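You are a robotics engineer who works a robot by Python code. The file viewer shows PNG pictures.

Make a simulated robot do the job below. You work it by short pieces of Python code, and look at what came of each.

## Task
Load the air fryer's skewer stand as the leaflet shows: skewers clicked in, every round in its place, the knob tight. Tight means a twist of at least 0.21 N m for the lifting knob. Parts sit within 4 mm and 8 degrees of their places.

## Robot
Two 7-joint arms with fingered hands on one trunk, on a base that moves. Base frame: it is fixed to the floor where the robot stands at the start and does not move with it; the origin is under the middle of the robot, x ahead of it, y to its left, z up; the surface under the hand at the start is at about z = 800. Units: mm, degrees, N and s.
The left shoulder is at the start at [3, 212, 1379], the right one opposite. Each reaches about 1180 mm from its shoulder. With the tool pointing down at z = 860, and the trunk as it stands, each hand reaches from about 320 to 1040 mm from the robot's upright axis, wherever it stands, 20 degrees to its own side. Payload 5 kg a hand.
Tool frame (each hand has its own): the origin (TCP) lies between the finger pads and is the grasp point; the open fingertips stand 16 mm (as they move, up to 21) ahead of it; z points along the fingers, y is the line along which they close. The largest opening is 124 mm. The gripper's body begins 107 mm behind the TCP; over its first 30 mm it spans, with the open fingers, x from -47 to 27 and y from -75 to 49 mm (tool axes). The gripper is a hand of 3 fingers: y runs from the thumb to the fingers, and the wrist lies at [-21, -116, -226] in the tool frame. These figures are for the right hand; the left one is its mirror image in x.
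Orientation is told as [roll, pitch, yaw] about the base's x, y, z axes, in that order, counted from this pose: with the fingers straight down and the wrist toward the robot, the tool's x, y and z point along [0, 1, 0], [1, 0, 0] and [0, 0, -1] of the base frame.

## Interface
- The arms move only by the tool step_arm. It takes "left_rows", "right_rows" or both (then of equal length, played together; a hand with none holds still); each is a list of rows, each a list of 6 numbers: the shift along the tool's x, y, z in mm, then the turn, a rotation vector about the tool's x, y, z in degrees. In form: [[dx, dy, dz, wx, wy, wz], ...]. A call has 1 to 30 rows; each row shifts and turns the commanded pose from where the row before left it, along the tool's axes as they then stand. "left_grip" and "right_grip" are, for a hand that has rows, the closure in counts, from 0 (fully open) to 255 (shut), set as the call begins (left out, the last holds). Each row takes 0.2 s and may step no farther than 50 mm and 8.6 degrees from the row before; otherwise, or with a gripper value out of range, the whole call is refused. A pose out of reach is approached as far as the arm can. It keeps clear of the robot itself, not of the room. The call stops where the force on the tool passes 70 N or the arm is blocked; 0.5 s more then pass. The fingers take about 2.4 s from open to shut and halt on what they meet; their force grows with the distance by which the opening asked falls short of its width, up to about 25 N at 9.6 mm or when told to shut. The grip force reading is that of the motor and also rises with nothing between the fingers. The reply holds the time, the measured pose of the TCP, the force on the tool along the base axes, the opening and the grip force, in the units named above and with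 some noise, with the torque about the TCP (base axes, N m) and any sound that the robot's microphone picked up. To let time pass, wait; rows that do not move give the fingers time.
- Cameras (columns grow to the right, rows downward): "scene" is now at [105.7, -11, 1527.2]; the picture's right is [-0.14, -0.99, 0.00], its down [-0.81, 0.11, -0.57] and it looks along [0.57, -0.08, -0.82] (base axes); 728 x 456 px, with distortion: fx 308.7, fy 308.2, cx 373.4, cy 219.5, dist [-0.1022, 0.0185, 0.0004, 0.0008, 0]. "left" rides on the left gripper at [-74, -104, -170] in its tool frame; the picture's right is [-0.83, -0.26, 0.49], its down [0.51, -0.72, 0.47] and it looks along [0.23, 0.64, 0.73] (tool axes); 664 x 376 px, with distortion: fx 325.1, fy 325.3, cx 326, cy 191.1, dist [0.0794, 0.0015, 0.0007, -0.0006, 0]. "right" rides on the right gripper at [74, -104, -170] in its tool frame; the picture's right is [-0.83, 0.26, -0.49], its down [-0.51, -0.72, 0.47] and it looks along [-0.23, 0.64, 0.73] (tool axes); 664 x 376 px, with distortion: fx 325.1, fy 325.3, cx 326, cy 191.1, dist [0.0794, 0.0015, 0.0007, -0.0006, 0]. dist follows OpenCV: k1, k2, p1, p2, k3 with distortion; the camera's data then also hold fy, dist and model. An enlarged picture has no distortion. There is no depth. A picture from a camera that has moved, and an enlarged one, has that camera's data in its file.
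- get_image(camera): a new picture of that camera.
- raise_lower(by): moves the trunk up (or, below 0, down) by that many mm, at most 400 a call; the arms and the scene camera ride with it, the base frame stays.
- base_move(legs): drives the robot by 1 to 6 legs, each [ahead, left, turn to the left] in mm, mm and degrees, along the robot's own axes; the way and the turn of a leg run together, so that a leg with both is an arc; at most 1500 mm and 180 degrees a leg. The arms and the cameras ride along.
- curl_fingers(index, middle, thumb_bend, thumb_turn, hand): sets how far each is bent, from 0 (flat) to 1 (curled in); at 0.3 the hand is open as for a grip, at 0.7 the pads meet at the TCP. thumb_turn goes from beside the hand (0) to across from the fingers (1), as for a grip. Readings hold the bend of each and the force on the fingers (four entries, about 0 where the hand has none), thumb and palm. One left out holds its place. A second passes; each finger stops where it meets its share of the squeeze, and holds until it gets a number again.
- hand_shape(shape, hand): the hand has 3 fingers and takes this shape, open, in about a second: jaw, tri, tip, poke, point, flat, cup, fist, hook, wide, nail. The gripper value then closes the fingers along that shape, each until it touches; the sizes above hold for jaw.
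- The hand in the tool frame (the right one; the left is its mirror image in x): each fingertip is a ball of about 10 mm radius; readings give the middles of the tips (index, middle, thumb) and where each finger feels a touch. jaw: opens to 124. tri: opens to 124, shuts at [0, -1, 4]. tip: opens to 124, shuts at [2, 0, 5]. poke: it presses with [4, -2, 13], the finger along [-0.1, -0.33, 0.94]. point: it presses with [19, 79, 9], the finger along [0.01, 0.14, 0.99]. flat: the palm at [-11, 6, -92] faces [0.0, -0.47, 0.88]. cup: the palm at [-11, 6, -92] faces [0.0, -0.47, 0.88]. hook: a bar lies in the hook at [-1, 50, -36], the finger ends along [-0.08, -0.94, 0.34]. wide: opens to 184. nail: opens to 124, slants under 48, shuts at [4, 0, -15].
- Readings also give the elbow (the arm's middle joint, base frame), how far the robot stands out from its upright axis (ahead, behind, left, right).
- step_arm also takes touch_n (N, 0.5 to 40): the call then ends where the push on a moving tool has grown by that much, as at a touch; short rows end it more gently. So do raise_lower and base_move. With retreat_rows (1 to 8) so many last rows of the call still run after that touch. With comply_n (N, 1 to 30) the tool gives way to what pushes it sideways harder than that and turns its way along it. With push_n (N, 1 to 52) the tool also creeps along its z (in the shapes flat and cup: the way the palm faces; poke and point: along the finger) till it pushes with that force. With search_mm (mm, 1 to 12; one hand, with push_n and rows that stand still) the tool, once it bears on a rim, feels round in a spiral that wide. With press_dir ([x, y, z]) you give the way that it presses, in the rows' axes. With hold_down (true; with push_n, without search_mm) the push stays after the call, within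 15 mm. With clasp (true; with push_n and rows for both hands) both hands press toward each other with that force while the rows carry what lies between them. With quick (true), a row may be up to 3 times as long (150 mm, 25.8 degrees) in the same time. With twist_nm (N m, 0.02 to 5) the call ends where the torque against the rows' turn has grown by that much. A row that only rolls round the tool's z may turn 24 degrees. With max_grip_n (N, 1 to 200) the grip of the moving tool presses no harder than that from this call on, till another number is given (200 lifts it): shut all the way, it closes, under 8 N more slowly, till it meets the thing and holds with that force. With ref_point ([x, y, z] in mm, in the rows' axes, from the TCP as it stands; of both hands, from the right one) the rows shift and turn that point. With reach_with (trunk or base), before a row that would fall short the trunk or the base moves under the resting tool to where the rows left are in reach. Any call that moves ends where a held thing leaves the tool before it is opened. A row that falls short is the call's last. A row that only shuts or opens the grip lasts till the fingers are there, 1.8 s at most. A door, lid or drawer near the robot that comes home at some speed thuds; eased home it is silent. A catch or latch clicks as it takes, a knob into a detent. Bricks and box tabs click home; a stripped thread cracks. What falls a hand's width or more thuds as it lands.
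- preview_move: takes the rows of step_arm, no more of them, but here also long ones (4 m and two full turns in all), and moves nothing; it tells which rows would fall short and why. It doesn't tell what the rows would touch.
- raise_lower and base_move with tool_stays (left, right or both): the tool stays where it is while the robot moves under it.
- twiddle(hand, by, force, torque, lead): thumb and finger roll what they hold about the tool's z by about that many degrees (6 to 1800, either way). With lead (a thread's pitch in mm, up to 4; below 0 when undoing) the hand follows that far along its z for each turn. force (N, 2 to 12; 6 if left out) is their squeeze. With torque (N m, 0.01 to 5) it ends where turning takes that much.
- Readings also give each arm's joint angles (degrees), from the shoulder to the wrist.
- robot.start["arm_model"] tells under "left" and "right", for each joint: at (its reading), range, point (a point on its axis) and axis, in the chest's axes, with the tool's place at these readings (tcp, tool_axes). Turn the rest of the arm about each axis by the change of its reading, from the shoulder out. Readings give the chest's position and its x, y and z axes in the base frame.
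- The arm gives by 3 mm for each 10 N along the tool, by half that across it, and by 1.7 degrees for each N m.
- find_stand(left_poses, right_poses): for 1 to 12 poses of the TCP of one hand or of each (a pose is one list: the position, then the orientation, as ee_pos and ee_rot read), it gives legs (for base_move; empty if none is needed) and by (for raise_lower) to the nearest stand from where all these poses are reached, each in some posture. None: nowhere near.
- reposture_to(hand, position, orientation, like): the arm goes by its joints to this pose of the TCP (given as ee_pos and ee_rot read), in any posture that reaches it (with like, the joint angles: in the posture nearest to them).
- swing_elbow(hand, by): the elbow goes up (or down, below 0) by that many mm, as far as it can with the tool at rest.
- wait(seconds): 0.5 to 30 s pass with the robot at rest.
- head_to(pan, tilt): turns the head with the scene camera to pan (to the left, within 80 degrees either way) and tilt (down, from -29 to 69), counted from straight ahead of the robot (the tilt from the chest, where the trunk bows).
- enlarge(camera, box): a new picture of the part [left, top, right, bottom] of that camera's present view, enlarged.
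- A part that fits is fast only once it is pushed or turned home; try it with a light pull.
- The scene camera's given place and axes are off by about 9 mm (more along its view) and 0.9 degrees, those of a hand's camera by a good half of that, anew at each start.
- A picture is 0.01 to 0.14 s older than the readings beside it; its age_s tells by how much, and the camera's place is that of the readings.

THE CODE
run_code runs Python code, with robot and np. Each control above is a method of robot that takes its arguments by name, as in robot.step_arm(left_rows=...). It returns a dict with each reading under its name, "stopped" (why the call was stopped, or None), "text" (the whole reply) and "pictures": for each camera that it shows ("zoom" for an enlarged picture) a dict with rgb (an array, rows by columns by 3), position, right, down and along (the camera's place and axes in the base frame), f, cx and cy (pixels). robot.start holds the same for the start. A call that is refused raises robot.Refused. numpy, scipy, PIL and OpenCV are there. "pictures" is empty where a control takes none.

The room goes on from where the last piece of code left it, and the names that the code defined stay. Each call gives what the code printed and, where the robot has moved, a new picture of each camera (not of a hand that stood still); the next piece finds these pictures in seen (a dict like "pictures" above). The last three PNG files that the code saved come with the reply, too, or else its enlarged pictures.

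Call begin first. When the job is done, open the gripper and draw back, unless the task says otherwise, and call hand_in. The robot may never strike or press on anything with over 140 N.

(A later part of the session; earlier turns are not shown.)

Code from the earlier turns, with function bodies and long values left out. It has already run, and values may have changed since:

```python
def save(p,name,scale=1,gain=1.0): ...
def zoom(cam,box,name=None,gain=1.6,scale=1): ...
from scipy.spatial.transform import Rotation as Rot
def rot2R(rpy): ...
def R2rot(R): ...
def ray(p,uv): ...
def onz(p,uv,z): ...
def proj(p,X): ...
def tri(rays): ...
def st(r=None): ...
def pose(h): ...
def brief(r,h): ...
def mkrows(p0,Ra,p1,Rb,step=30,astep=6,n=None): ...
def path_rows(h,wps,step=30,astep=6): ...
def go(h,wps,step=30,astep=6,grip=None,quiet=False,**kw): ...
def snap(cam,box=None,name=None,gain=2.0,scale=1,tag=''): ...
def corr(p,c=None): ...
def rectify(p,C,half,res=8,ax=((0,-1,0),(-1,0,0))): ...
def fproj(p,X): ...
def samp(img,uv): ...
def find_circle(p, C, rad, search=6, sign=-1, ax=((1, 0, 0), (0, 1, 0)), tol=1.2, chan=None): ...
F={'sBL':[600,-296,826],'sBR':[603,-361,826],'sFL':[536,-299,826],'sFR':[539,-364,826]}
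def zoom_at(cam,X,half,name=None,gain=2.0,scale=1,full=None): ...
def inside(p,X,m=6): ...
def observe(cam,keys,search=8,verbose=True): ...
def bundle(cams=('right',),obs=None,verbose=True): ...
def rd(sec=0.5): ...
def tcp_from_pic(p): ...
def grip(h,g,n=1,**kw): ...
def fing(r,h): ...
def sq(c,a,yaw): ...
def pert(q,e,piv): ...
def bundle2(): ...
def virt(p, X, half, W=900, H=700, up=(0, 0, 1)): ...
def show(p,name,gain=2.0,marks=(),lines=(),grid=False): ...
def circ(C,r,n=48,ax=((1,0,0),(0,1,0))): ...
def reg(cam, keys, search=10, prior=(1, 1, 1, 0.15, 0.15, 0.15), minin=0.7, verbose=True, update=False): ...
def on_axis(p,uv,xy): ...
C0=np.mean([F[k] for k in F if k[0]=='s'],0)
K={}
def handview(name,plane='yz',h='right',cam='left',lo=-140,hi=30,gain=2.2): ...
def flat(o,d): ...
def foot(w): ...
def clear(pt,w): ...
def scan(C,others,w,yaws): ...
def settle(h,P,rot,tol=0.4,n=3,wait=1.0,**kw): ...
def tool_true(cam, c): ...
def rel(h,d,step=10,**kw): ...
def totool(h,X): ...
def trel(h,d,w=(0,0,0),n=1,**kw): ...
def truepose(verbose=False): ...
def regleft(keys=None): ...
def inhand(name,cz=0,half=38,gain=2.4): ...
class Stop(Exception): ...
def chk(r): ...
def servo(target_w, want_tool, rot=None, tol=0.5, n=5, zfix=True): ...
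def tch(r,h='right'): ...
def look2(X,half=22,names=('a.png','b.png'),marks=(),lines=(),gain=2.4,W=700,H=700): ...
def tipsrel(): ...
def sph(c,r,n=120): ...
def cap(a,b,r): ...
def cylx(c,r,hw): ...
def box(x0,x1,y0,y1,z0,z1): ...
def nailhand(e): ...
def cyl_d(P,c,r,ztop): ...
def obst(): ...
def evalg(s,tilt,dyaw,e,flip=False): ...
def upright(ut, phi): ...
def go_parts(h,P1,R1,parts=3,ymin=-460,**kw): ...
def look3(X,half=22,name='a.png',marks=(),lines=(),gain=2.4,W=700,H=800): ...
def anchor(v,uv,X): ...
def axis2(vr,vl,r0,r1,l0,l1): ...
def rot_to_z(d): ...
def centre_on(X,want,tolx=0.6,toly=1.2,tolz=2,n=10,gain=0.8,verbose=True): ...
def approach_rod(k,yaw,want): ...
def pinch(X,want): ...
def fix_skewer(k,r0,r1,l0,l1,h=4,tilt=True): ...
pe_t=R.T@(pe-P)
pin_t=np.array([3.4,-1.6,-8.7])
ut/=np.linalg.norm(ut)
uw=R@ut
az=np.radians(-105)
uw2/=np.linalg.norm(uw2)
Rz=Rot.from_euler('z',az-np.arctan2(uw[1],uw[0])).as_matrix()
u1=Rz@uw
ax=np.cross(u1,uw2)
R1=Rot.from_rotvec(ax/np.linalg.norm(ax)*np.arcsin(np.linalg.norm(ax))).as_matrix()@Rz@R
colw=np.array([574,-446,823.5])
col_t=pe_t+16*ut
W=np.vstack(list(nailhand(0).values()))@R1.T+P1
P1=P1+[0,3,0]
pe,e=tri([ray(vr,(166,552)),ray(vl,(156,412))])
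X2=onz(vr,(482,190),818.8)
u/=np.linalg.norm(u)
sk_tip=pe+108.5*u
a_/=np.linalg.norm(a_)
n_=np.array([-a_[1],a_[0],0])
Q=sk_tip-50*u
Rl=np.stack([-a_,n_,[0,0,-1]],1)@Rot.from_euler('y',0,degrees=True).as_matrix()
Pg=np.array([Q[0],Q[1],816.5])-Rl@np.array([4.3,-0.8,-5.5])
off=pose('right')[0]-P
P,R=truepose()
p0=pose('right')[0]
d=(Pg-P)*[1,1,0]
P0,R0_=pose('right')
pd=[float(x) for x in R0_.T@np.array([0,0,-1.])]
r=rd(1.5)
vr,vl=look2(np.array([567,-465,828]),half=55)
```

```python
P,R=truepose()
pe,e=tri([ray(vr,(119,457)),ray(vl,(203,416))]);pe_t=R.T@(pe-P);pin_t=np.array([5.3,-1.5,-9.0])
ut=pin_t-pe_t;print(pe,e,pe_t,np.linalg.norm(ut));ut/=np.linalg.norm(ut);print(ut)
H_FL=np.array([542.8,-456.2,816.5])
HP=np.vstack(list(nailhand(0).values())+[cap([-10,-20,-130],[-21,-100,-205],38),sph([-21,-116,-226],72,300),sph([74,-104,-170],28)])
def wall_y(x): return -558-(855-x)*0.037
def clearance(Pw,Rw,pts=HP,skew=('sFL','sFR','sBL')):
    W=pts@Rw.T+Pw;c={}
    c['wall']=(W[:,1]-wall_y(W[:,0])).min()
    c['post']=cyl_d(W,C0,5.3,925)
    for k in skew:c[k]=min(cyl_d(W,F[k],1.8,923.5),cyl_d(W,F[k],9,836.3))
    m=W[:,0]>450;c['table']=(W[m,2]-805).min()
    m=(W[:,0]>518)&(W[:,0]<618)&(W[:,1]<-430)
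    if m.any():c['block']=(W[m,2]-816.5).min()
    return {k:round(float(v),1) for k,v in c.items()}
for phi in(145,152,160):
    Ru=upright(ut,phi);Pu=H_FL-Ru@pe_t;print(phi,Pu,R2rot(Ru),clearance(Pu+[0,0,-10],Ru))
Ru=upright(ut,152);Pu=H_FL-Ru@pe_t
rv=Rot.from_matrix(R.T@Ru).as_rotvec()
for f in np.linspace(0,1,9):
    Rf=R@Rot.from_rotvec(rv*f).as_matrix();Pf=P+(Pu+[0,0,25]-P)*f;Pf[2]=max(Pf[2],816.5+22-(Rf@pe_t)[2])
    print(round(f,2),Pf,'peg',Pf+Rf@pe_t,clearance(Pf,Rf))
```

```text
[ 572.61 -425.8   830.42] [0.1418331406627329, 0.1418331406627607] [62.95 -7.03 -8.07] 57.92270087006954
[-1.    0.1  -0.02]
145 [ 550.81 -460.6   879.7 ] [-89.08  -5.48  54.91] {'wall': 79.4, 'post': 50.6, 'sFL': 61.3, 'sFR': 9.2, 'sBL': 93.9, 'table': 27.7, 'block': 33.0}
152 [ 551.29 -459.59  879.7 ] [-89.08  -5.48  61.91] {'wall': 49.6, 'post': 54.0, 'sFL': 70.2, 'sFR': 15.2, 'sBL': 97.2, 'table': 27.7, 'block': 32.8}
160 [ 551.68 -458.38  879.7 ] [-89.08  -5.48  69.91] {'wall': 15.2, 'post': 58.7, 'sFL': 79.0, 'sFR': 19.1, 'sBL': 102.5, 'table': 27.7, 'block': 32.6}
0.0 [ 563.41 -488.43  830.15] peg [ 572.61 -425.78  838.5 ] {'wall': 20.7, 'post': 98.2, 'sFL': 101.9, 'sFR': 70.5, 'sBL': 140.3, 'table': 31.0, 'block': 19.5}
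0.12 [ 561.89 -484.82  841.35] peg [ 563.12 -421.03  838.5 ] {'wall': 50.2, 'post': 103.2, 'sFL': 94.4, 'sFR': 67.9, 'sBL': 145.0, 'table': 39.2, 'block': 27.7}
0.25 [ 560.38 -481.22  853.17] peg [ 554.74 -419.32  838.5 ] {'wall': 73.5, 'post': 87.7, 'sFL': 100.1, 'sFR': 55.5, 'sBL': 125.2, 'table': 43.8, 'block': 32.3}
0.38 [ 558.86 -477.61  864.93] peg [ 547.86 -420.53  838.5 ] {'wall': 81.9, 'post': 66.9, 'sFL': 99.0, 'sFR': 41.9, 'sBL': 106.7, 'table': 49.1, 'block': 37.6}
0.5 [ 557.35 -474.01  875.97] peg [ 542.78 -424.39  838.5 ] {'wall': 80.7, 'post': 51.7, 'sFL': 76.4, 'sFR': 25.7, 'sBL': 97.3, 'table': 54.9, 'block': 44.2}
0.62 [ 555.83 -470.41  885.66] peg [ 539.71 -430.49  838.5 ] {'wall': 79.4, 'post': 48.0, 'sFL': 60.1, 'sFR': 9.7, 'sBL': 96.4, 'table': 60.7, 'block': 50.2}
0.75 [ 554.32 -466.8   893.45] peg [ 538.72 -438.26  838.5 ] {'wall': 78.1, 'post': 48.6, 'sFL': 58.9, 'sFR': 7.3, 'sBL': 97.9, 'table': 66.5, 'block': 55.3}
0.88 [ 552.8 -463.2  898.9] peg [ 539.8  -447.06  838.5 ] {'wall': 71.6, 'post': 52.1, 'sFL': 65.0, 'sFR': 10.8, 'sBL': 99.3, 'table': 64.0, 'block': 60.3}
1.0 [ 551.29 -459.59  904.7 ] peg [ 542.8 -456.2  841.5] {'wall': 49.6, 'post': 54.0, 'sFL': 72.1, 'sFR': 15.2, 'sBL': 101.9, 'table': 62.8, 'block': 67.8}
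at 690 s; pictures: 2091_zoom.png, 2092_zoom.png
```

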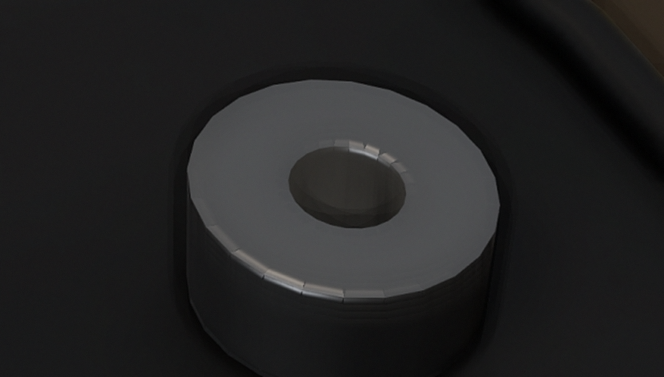

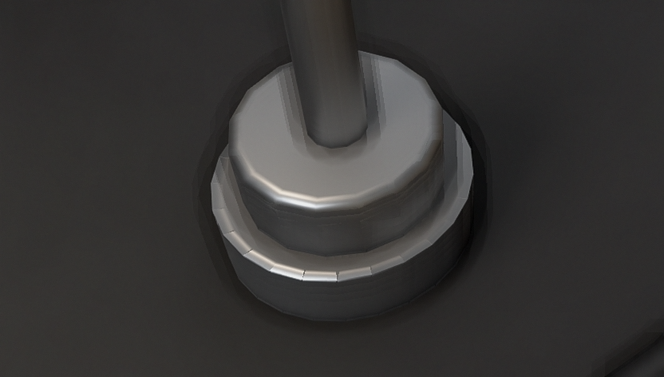

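```python
Ru=upright(ut,153);Pu=H_FL-Ru@pe_t;rv=Rot.from_matrix(R.T@Ru).as_rotvec();wps=[]
for f in np.linspace(0,1,9):
    Rf=R@Rot.from_rotvec(rv*f).as_matrix();Pf=P+(Pu+[0,0,20]-P)*f+np.array([0,-24,0])*np.sin(np.pi*f**1.7);Pf[2]=816.5+20-(Rf@pe_t)[2]
    wps.append((Pf,Rf));print(round(f,2),min(clearance(Pf,Rf).items(),key=lambda kv:kv[1]))
t=robot.preview_move(right_rows=path_rows('right',wps,step=50,astep=8))['text'];print(t)
assert 'every row is in reach' in t
for i in(0,3,6):
    r=chk(go('right',wps[i:i+3],step=4,astep=2,quiet=True));tch(r);print('   elbow',r['right_elbow'],r['right_finger_force'])
    if r['right_elbow'][1]<-440: raise Stop('elbow')
r=rd(1.5);regleft()
vr,vl=look3(H_FL+[0,0,30],half=48,marks=[H_FL],lines=[[H_FL+[0,0,3],H_FL+[0,0,100]]])
```

```text
0.0 ('block', 17.5)
0.12 ('block', 25.7)
0.25 ('block', 30.2)
0.38 ('block', 35.5)
0.5 ('sFR', 39.6)
0.62 ('sFR', 27.5)
0.75 ('sFR', 26.2)
0.88 ('sFR', 23.7)
1.0 ('sFR', 15.6)
every row is in reach
right fingertips at the last pose, as now bent (base frame): [[541.0, -448.0, 893.0], [493.0, -436.0, 911.0], [533.0, -460.0, 895.0]]
  t 694.0 None ff [3.9, 0.0, 0.0, 0.1, 4.1, 0.0] tips [[7.0, 6.1, -14.7], [-12.1, -3.4, -64.0], [3.4, -8.8, -17.3]] touch [[4.6, -0.2, -8.7], None, [6.7, -3.1, -9.2]] F None 
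   elbow [-18.4, -308.0, 982.5] 4.9
  t 698.6 None ff [4.4, 0.0, 0.0, 0.1, 3.9, 0.1] tips [[7.0, 6.1, -14.7], [-12.1, -3.4, -64.0], [3.4, -8.8, -17.3]] touch [[2.9, -0.3, -7.9], None, [6.3, -2.5, -9.6]] F None 
   elbow [-106.5, -365.0, 1022.1] 4.8
  t 703.4 None ff [4.7, 0.0, 0.1, 0.0, 3.6, 0.0] tips [[7.0, 6.1, -14.7], [-12.1, -3.4, -64.0], [3.4, -8.8, -17.3]] touch [[4.4, -0.5, -8.7], None, [6.1, -3.0, -9.3]] F None 
   elbow [-114.1, -414.4, 1074.0] 5.2
at 705 s; pictures: scene, right, a.png
```

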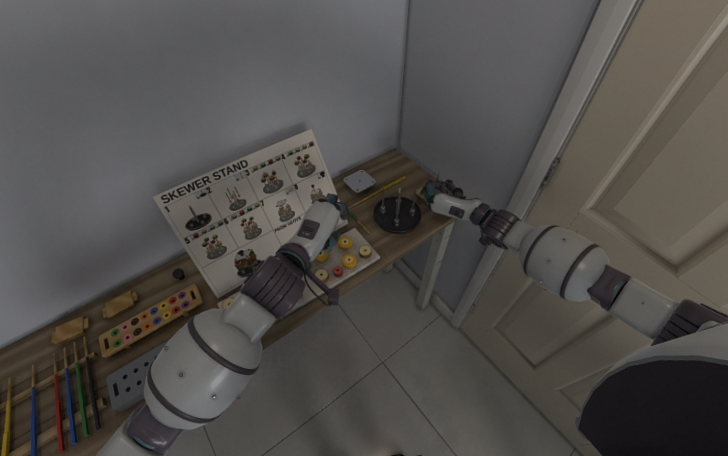

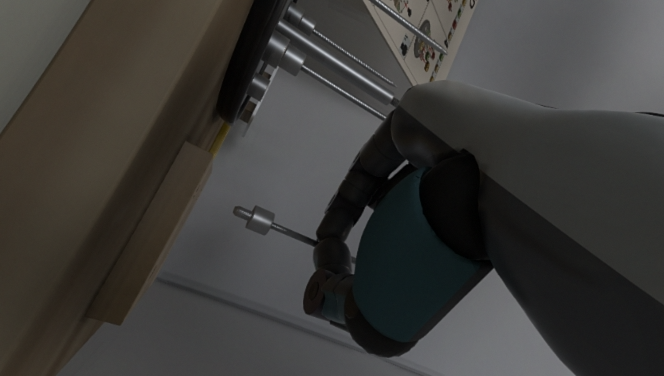

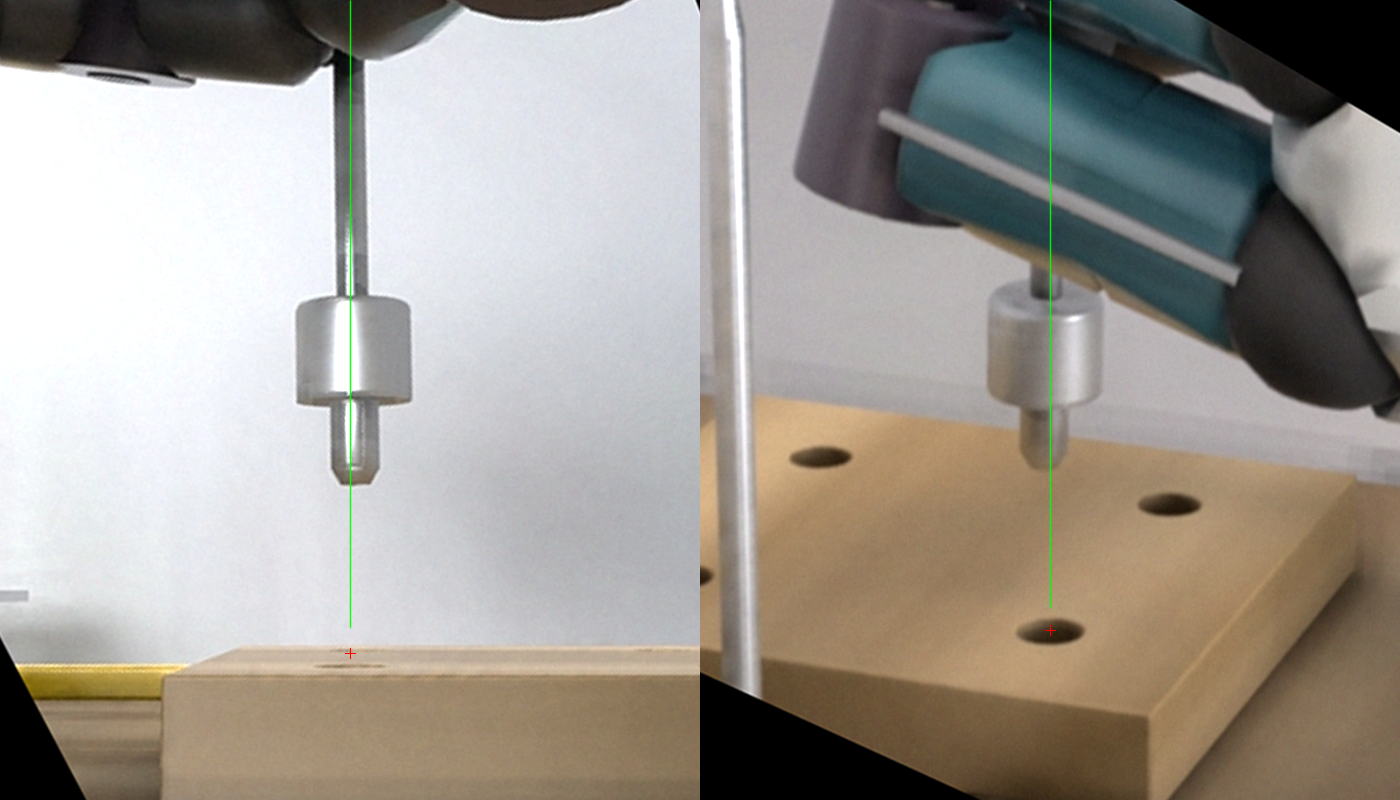

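```python
v2=anchor(vr,(349,666),H_FL)
pe,e=tri([ray(v2,(355,485)),ray(vl,(344,466))]);dd=H_FL-pe;print(dd,e)
p0=pose('right')[0]
r=go('right',[(p0+[dd[0],dd[1],dd[2]+5],None)],step=2,touch_n=2,quiet=True);rd(1)
r=rel('right',[0,0,-17],step=1,touch_n=1.2);r=rd(0.7);tch(r)
vr,vl=look3(H_FL+[0,0,20],half=40,marks=[H_FL],lines=[[H_FL+[0,0,3],H_FL+[0,0,100]]])
```

```text
[ -1.02   0.61 -21.26] [0.11172363257944892, 0.1117236325793426]
t=712.1 stop=stopped in row 17 (right hand): the force on the tool changed by as much as was asked; the commanded pose now lies on the row's line, as far along as the tool got pos=[549.3, -460.6, 868.3] rot=[-89.0, -5.1, 63.1] F=[-0.2, -0.3, 1.0] T=[0.0, -0.01, 0.0] w=0.1 ff=5.0 elbow=[-106.5, -403.4, 1061.2]
   extra {'right_touch': [[3.9, -0.3, -9.0], None, [5.9, -3.3, -9.4]], "right joints allow a turn about the tool's z of": [240.0, -250.0], 'stopped in row 17 (right hand)': "the force on the tool changed by as much as was asked; the commanded pose now lies on the row's line, as far along as the tool got"}
  t 712.8 None ff [4.9, 0.0, 0.1, 0.0, 3.5, 0.0] tips [[7.0, 6.1, -14.7], [-12.1, -3.4, -64.0], [3.4, -8.8, -17.3]] touch [[3.9, -0.1, -8.9], None, [6.3, -2.7, -8.8]] F [0.21, -0.19, 0.57]
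at 713 s; pictures: scene, right, a.png
```

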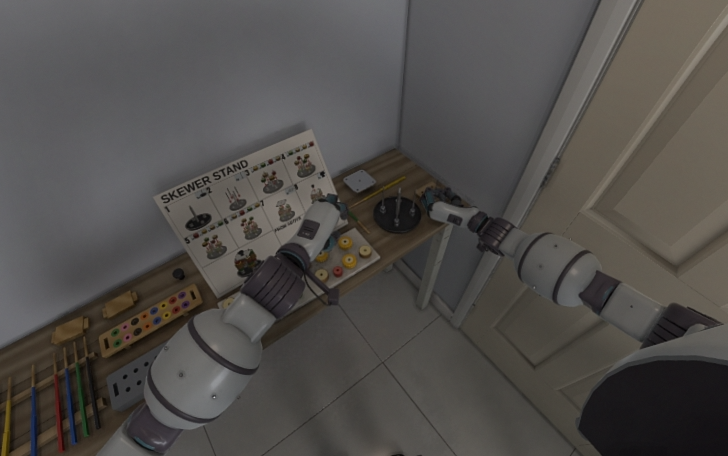

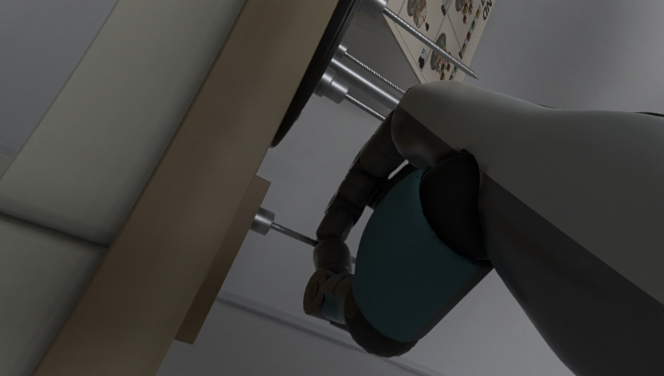

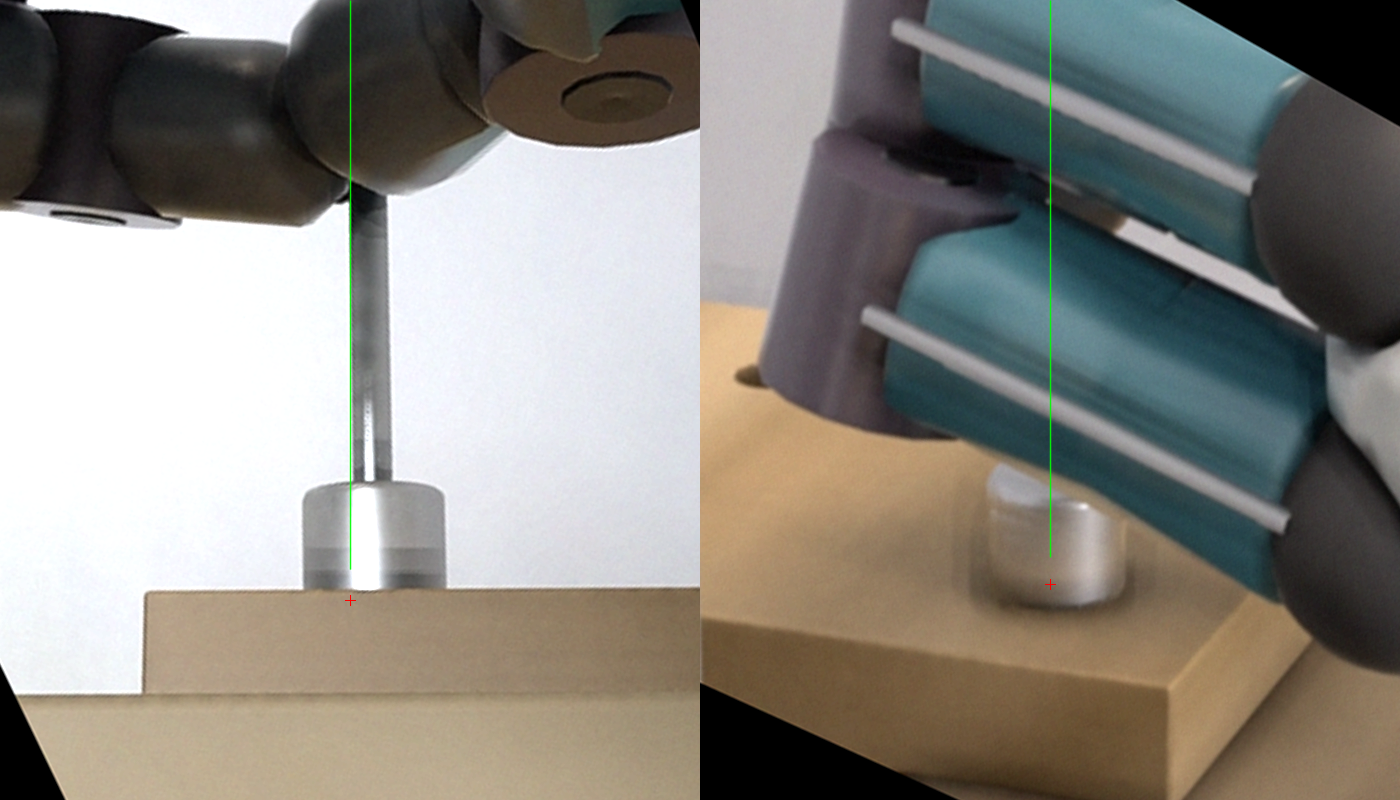

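```python
r=grip('right',226,3,max_grip_n=200);tch(r)
r=chk(trel('right',[0,0,-18],n=6,touch_n=3))
p0=pose('right')[0]
r=chk(go('right',[(p0+[0,0,125],None)],step=10,touch_n=4,quiet=True));print(r['right_elbow'])
r=go_parts('right',[490,-420,990],rot2R([0,0,-25]),parts=4,step=15,astep=5,ymin=-450)
st(robot.hand_shape(shape='tip',hand='right'));r=grip('right',215,3);rd(1)
vr,vl=look2(H_FL+[0,0,50],half=65,marks=[H_FL+[0,0,12.3],H_FL+[0,0,99]],W=700,H=800)
```

```text
t 714.5 None ff [0.0, 0.1, 0.0, 0.1, 0.0, 0.0] tips [[4.8, 16.7, -14.0], [-13.6, -4.8, -57.3], [2.9, -18.0, -15.2]] touch None F [-0.27, 0.03, 0.09] 
[-154.1, -434.0, 1107.7]
  elbow [-160.5, -349.6, 1016.3] [0.0, 0.1, 0.0, 0.0, 0.0, 0.1] [11.5, 41.3, -14.5, 108.1, 26.9, -14.6, -48.3]
  elbow [-97.6, -259.8, 950.7] [0.0, 0.1, 0.1, 0.1, 0.1, 0.1] [13.6, 25.0, -3.2, 113.6, 19.9, -45.7, -34.6]
  elbow [-13.8, -221.3, 937.3] [0.0, 0.0, 0.0, 0.0, 0.0, 0.0] [20.4, 15.8, 1.7, 113.9, 13.5, -71.8, -17.4]
  elbow [51.7, -229.5, 959.7] [0.0, 0.0, 0.1, 0.0, 0.1, 0.0] [28.5, 12.9, 4.5, 107.8, 13.7, -92.8, -0.6]
at 734 s; pictures: scene, right, a.png
```

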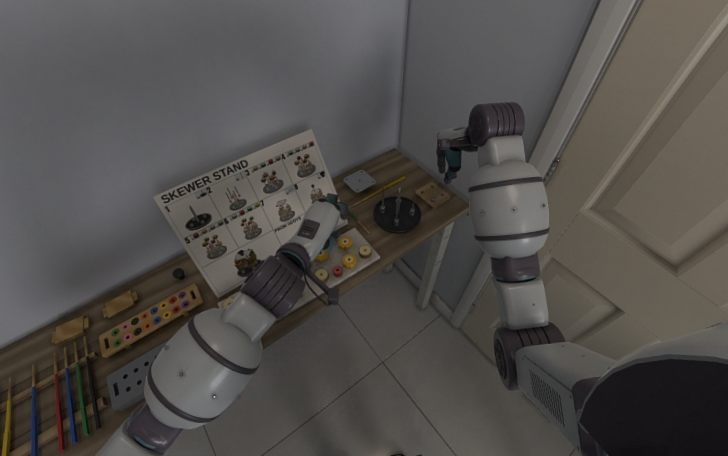

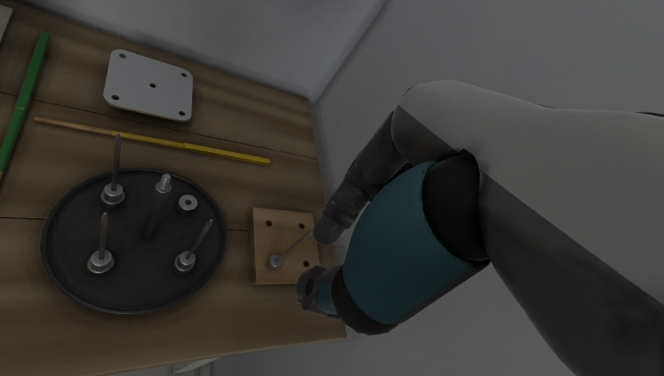

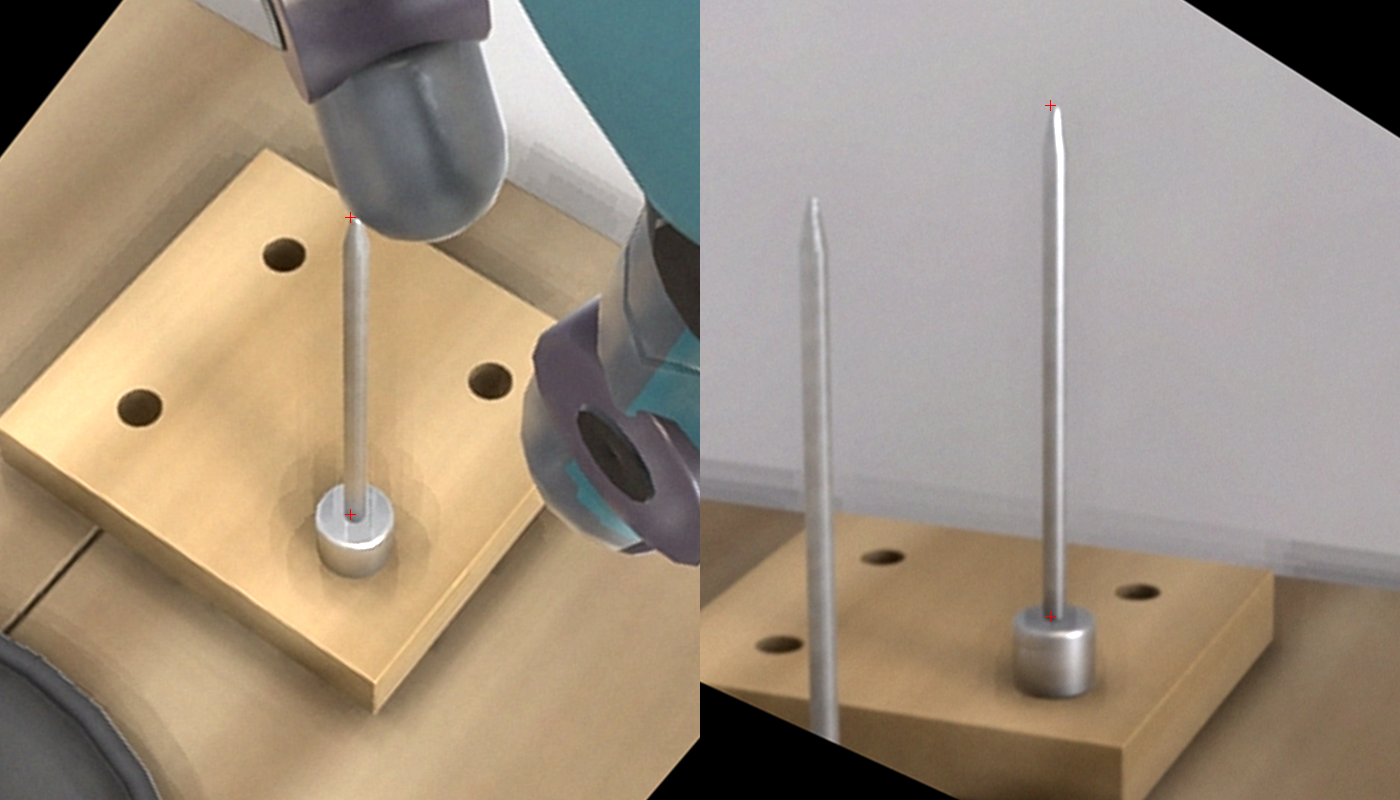

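```python
c,e=tri([ray(vr,(355,515)),ray(vl,(354,617))]);t_,e2=tri([ray(vr,(357,221)),ray(vl,(356,107))]);print(c,t_)
K['X']=c+(t_-c)*0.78-[0.3,-0.6,68]
want=[1.4,-1.0,4.5]
X=approach_rod('X',-5,want);brief(st(),'right')
off=pinch(X,want)
def mon(r): print('  t',r['t'],r['stopped'],'mf',r['right_finger_force'],'ff',r['right_finger forces'][0],r['right_finger forces'][4],'tips',r['right_fingertips'][0],r['right_fingertips'][2],'touch',r.get('right_touch'))
r=rel('right',[0,0,4],step=1,quiet=True);mon(r)
for k in range(3):
    for w in(-14,14):
        r=trel('right',[0,0,0],[0,0,w*-1],n=10,ref_point=[1.7,0,4.5],touch_n=3);mon(r)
    r=trel('right',[0,0,-2]);r=trel('right',[0,0,2]);mon(r)
```

```text
[ 542.16 -456.67  828.45] [ 541.79 -456.43  915.18]
t=741.7 stop=None pos=[543.9, -457.6, 899.3] rot=[0.0, 0.2, -5.3] F=[-0.2, 0.4, -0.7] T=[0.01, 0.0, -0.02] w=20.2 ff=0.1 elbow=[66.3, -261.3, 981.9]
   extra {'left_mean force': [-0.02, -0.06, 0.09], 'right_mean force': [0.19, -0.1, 0.08]}
   off [-0.44 -0.91 -0.99]
  t 747.9 None ff [0.1, 0.0, 0.0, 0.0, 0.0, 0.2] tips [[3.8, 3.1, 4.6], [-13.4, -4.8, -56.7], [-0.9, -10.1, 4.5]] touch None F [-0.11, 0.05, 0.29] 
  t 748.9 None mf 3.1 ff 0.0 0.1 tips [3.8, 3.1, 4.6] [-0.9, -10.1, 4.5] touch None
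  t 751.4 None mf 2.5 ff 0.0 0.1 tips [4.5, 6.0, 5.3] [0.5, -7.0, 4.7] touch None
  t 753.9 None mf 4.7 ff 0.0 0.1 tips [4.7, 4.9, 4.8] [-1.0, -7.2, 4.0] touch None
  t 755.6 None mf 3.3 ff 0.0 0.0 tips [4.3, 3.0, 4.8] [-1.0, -8.9, 4.0] touch None
  t 758.3 None mf 3.6 ff 0.0 0.0 tips [4.3, 3.0, 4.8] [-0.8, -10.7, 3.5] touch None
  t 760.6 None mf 3.1 ff 0.0 0.0 tips [4.3, 3.0, 4.8] [-0.9, -9.0, 4.2] touch None
  t 761.8 None mf 2.9 ff 0.0 0.0 tips [4.3, 3.0, 4.8] [-0.9, -9.0, 4.2] touch None
  t 764.4 None mf 3.0 ff 0.1 0.1 tips [4.3, 3.0, 4.8] [-0.9, -9.0, 4.2] touch None
  t 766.8 None mf 3.0 ff 0.0 0.0 tips [4.3, 3.0, 4.8] [-0.9, -9.0, 4.2] touch None
  t 768.0 None mf 3.0 ff 0.0 0.0 tips [4.3, 3.0, 4.8] [-0.9, -9.0, 4.2] touch None
at 768 s; pictures: scene, right, 2182_zoom.png, 2183_zoom.png, 2184_zoom.png
```

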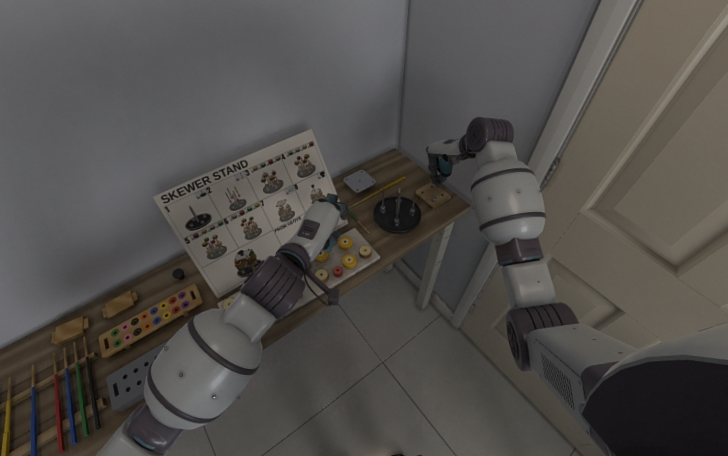

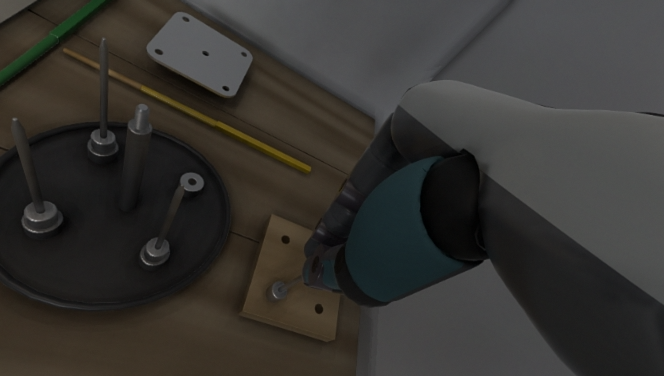

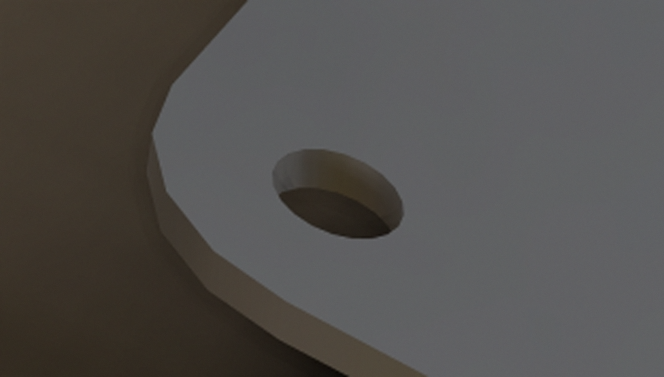

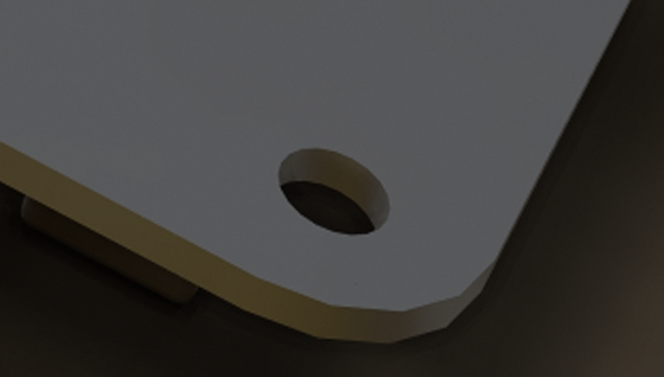

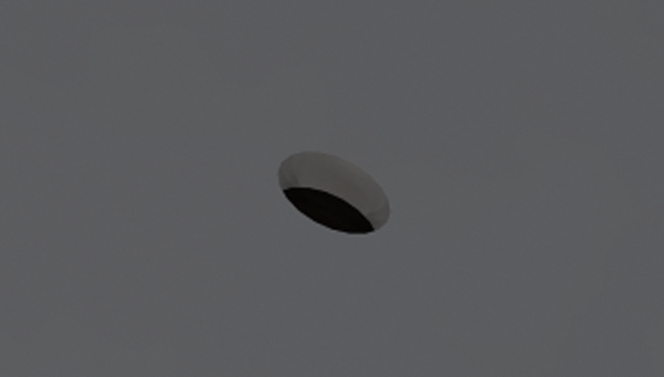

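```python
r=grip('right',215,3,max_grip_n=200)
chk(rel('right',[0,0,55],step=10,quiet=True));chk(go('right',[([470,-400,955],[0,0,-60]),([430,-350,900],[0,0,-70])],step=15,astep=5,quiet=True));rd(1)
def curl(**k):
    r=st(robot.curl_fingers(hand='right',**k));print(k);fing(r,'right');return r
r=curl(index=0.62,middle=0.62,thumb_bend=0.62);r=rd(1);fing(r,'right')
handview('a.png','xz',lo=-70,hi=30)
snap('right',[270,200,380,310],'b.png',gain=2.2,scale=1.3)
r=curl(index=0.67,middle=0.69,thumb_bend=0.68);r=rd(1);fing(r,'right')
snap('right',[270,200,380,310],'c.png',gain=2.2,scale=1.3);
```

```text
{'index': 0.62, 'middle': 0.62, 'thumb_bend': 0.62}
  t 777.4 fingers w 30.9 ff 0.1 [0.0, 0.0, 0.0, 0.0, 0.0, 0.1] tips [[9.4, 22.4, 5.1], [-13.7, 5.1, -30.4], [-0.1, -22.6, 4.0]] bend [0.62, 0.8, 0.63, 1.0] {'left_mean force': [0.1, 0.03, 0.01], 'right_mean force': [0.04, 0.2, 0.07]}
  t 778.4 fingers w 31.1 ff 0.1 [0.0, 0.1, 0.0, 0.1, 0.0, 0.0] tips [[7.9, 22.0, 5.4], [-14.6, 7.1, -16.4], [-0.1, -22.6, 4.0]] bend [0.62, 0.76, 0.63, 1.0] {'left_mean force': [-0.02, 0.05, 0.24], 'right_mean force': [-0.15, 0.07, -0.02]}
{'index': 0.67, 'middle': 0.69, 'thumb_bend': 0.68}
  t 779.7 fingers w 14.6 ff 0.0 [0.0, 0.0, 0.0, 0.0, 0.0, 0.0] tips [[7.1, 13.8, 4.7], [-15.1, 3.9, -4.2], [0.3, -13.5, 3.5]] bend [0.67, 0.73, 0.68, 1.0] {'left_mean force': [-0.28, 0.02, 0.16], 'right_mean force': [0.1, 0.16, 0.05]}
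  t 780.7 fingers w 14.5 ff 0.0 [0.1, 0.0, 0.0, 0.1, 0.0, 0.1] tips [[7.1, 13.8, 4.7], [-16.5, 12.1, 4.5], [1.0, -13.6, 3.9]] bend [0.67, 0.69, 0.68, 1.0] {'left_mean force': [-0.06, 0.07, -0.08], 'right_mean force': [-0.07, 0.12, 0.21]}
at 781 s; pictures: scene, right, a.png, b.png, c.png
```

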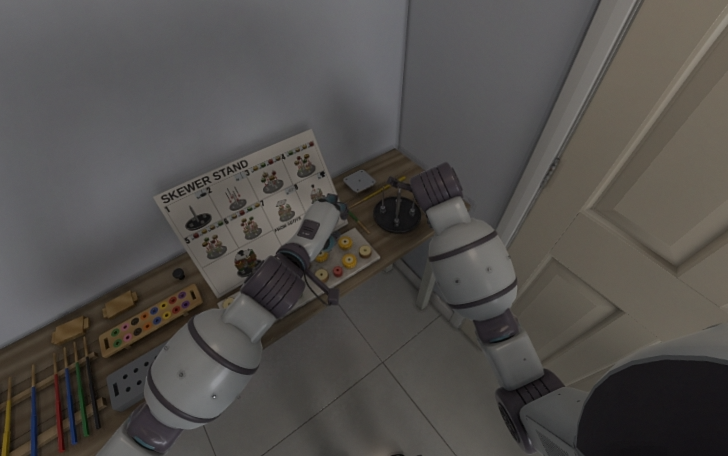

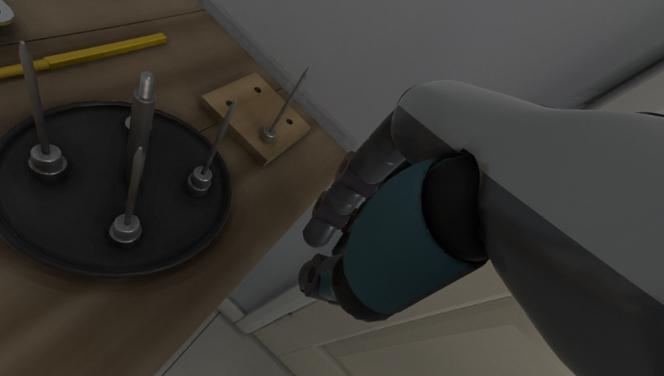

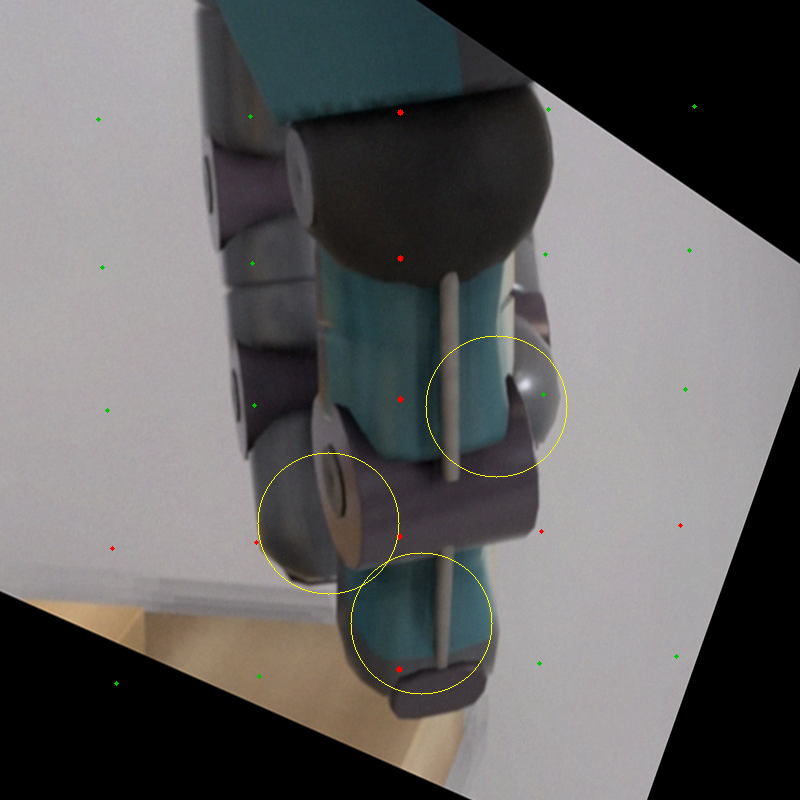

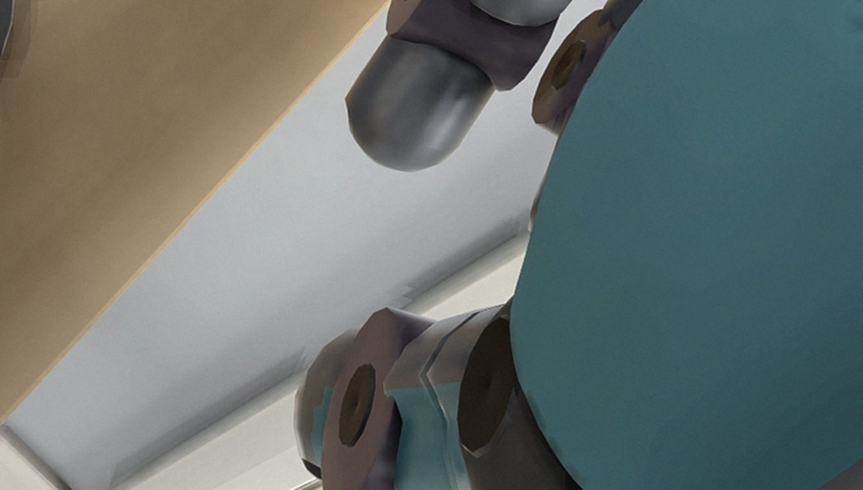

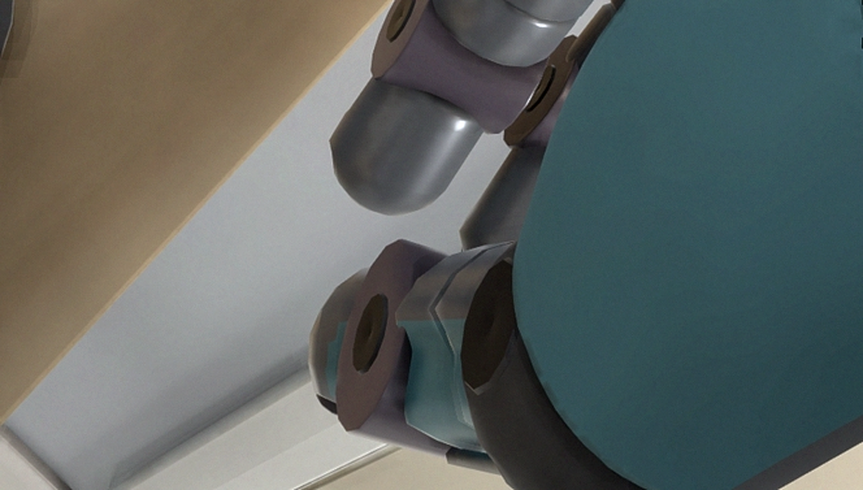

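```python
import inspect
r=rd(0.5)
p=snap('scene',None,'a.png',gain=1.5,scale=2)
p=snap('left',None,'b.png',gain=2.0,scale=2)
print(r['right_joint angles'], r['right_ee_pos'], r['right_ee_rot'])
```

```text
[17.4, 12.3, -10.2, 114.4, -16.4, -100.2, 49.9] [429.9, -349.3, 900.2] [0.0, -0.1, -70.2]
at 781 s; pictures: scene, a.png, b.png
```

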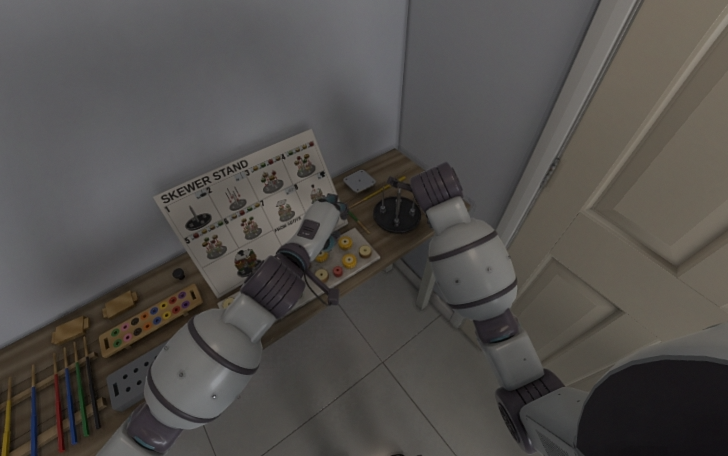

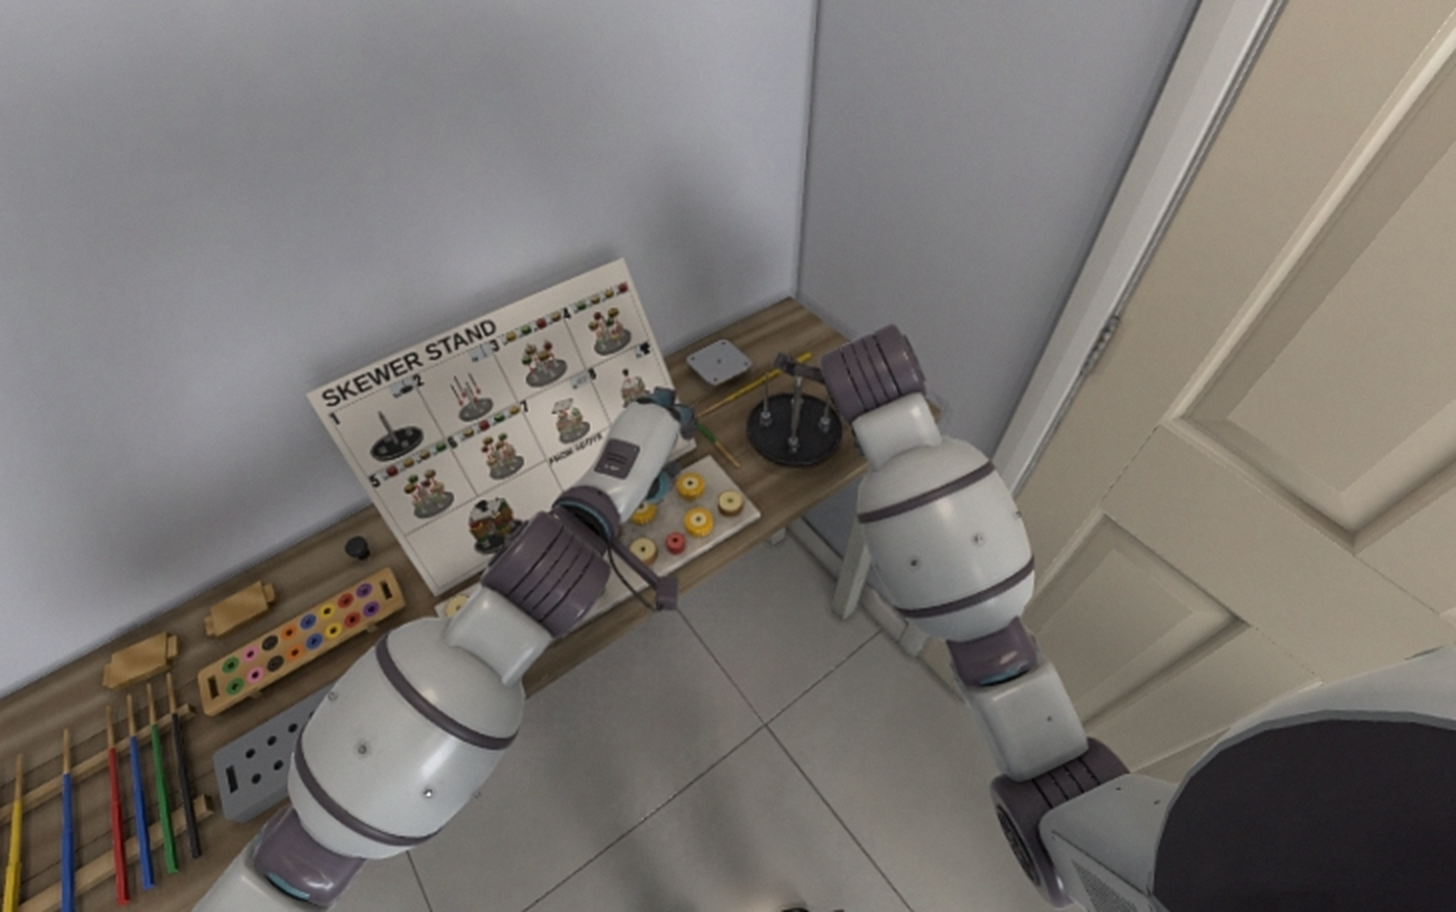

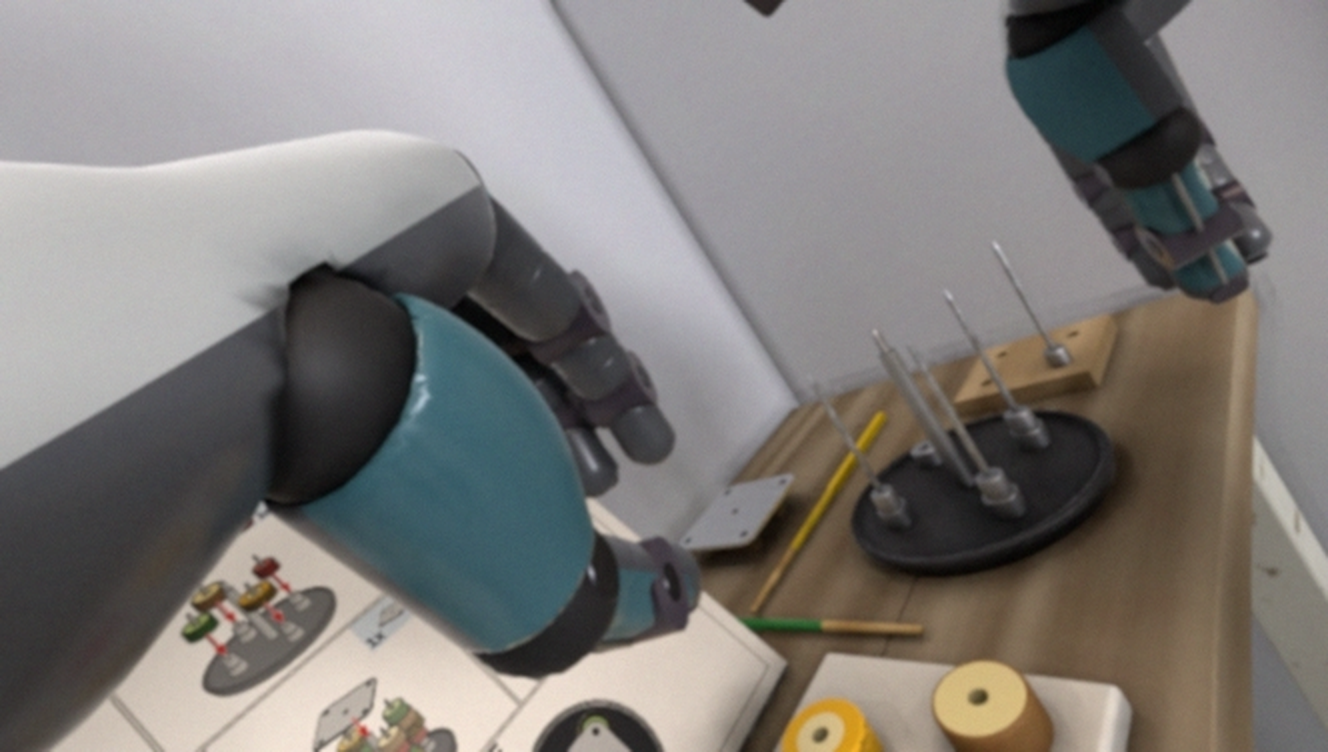

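```python
r=st(robot.hand_shape(shape='nail',hand='right'))
r=grip('right',220,4);fing(r,'right')
chk(go('right',[([435,-360,975],[0,0,-50])],step=20,astep=6,touch_n=6,quiet=True))
chk(go('right',[([515,-430,975],[0,0,-5])],step=20,astep=6,touch_n=6,quiet=True))
chk(go('right',[([541,-458,950],[0,0,-5])],step=10,astep=6,touch_n=4));r=rd(1.2)
X=K['X']+[0,0,35]
vr,vl=look2(X,half=65,marks=[K['X'],K['X']+[0,0,87]],H=900,W=600)
print(r['right_elbow'])
```

```text
t 785.4 nail w 16.3 ff 0.0 [0.1, 0.1, 0.0, 0.0, 0.0, 0.0] tips [[4.7, 18.5, -14.2], [-12.6, -3.4, -56.8], [2.6, -19.2, -16.0]] bend [0.73, 0.93, 0.5, 1.0] {'left_mean force': [0.13, -0.03, 0.07], 'right_mean force': [0.02, 0.01, 0.15], "right joints allow a turn about the tool's z of": [80.0, -270.0]}
t=796.0 stop=None pos=[540.9, -455.9, 949.9] rot=[-0.1, 0.3, -4.9] F=[-0.4, -0.6, -0.4] T=[0.02, -0.02, -0.01] w=16.3 ff=0.0 elbow=[33.8, -334.6, 1017.5]
   extra {"right joints allow a turn about the tool's z of": [220.0, -170.0]}
[35.1, -333.4, 1015.7]
at 797 s; pictures: scene, right, a.png
```

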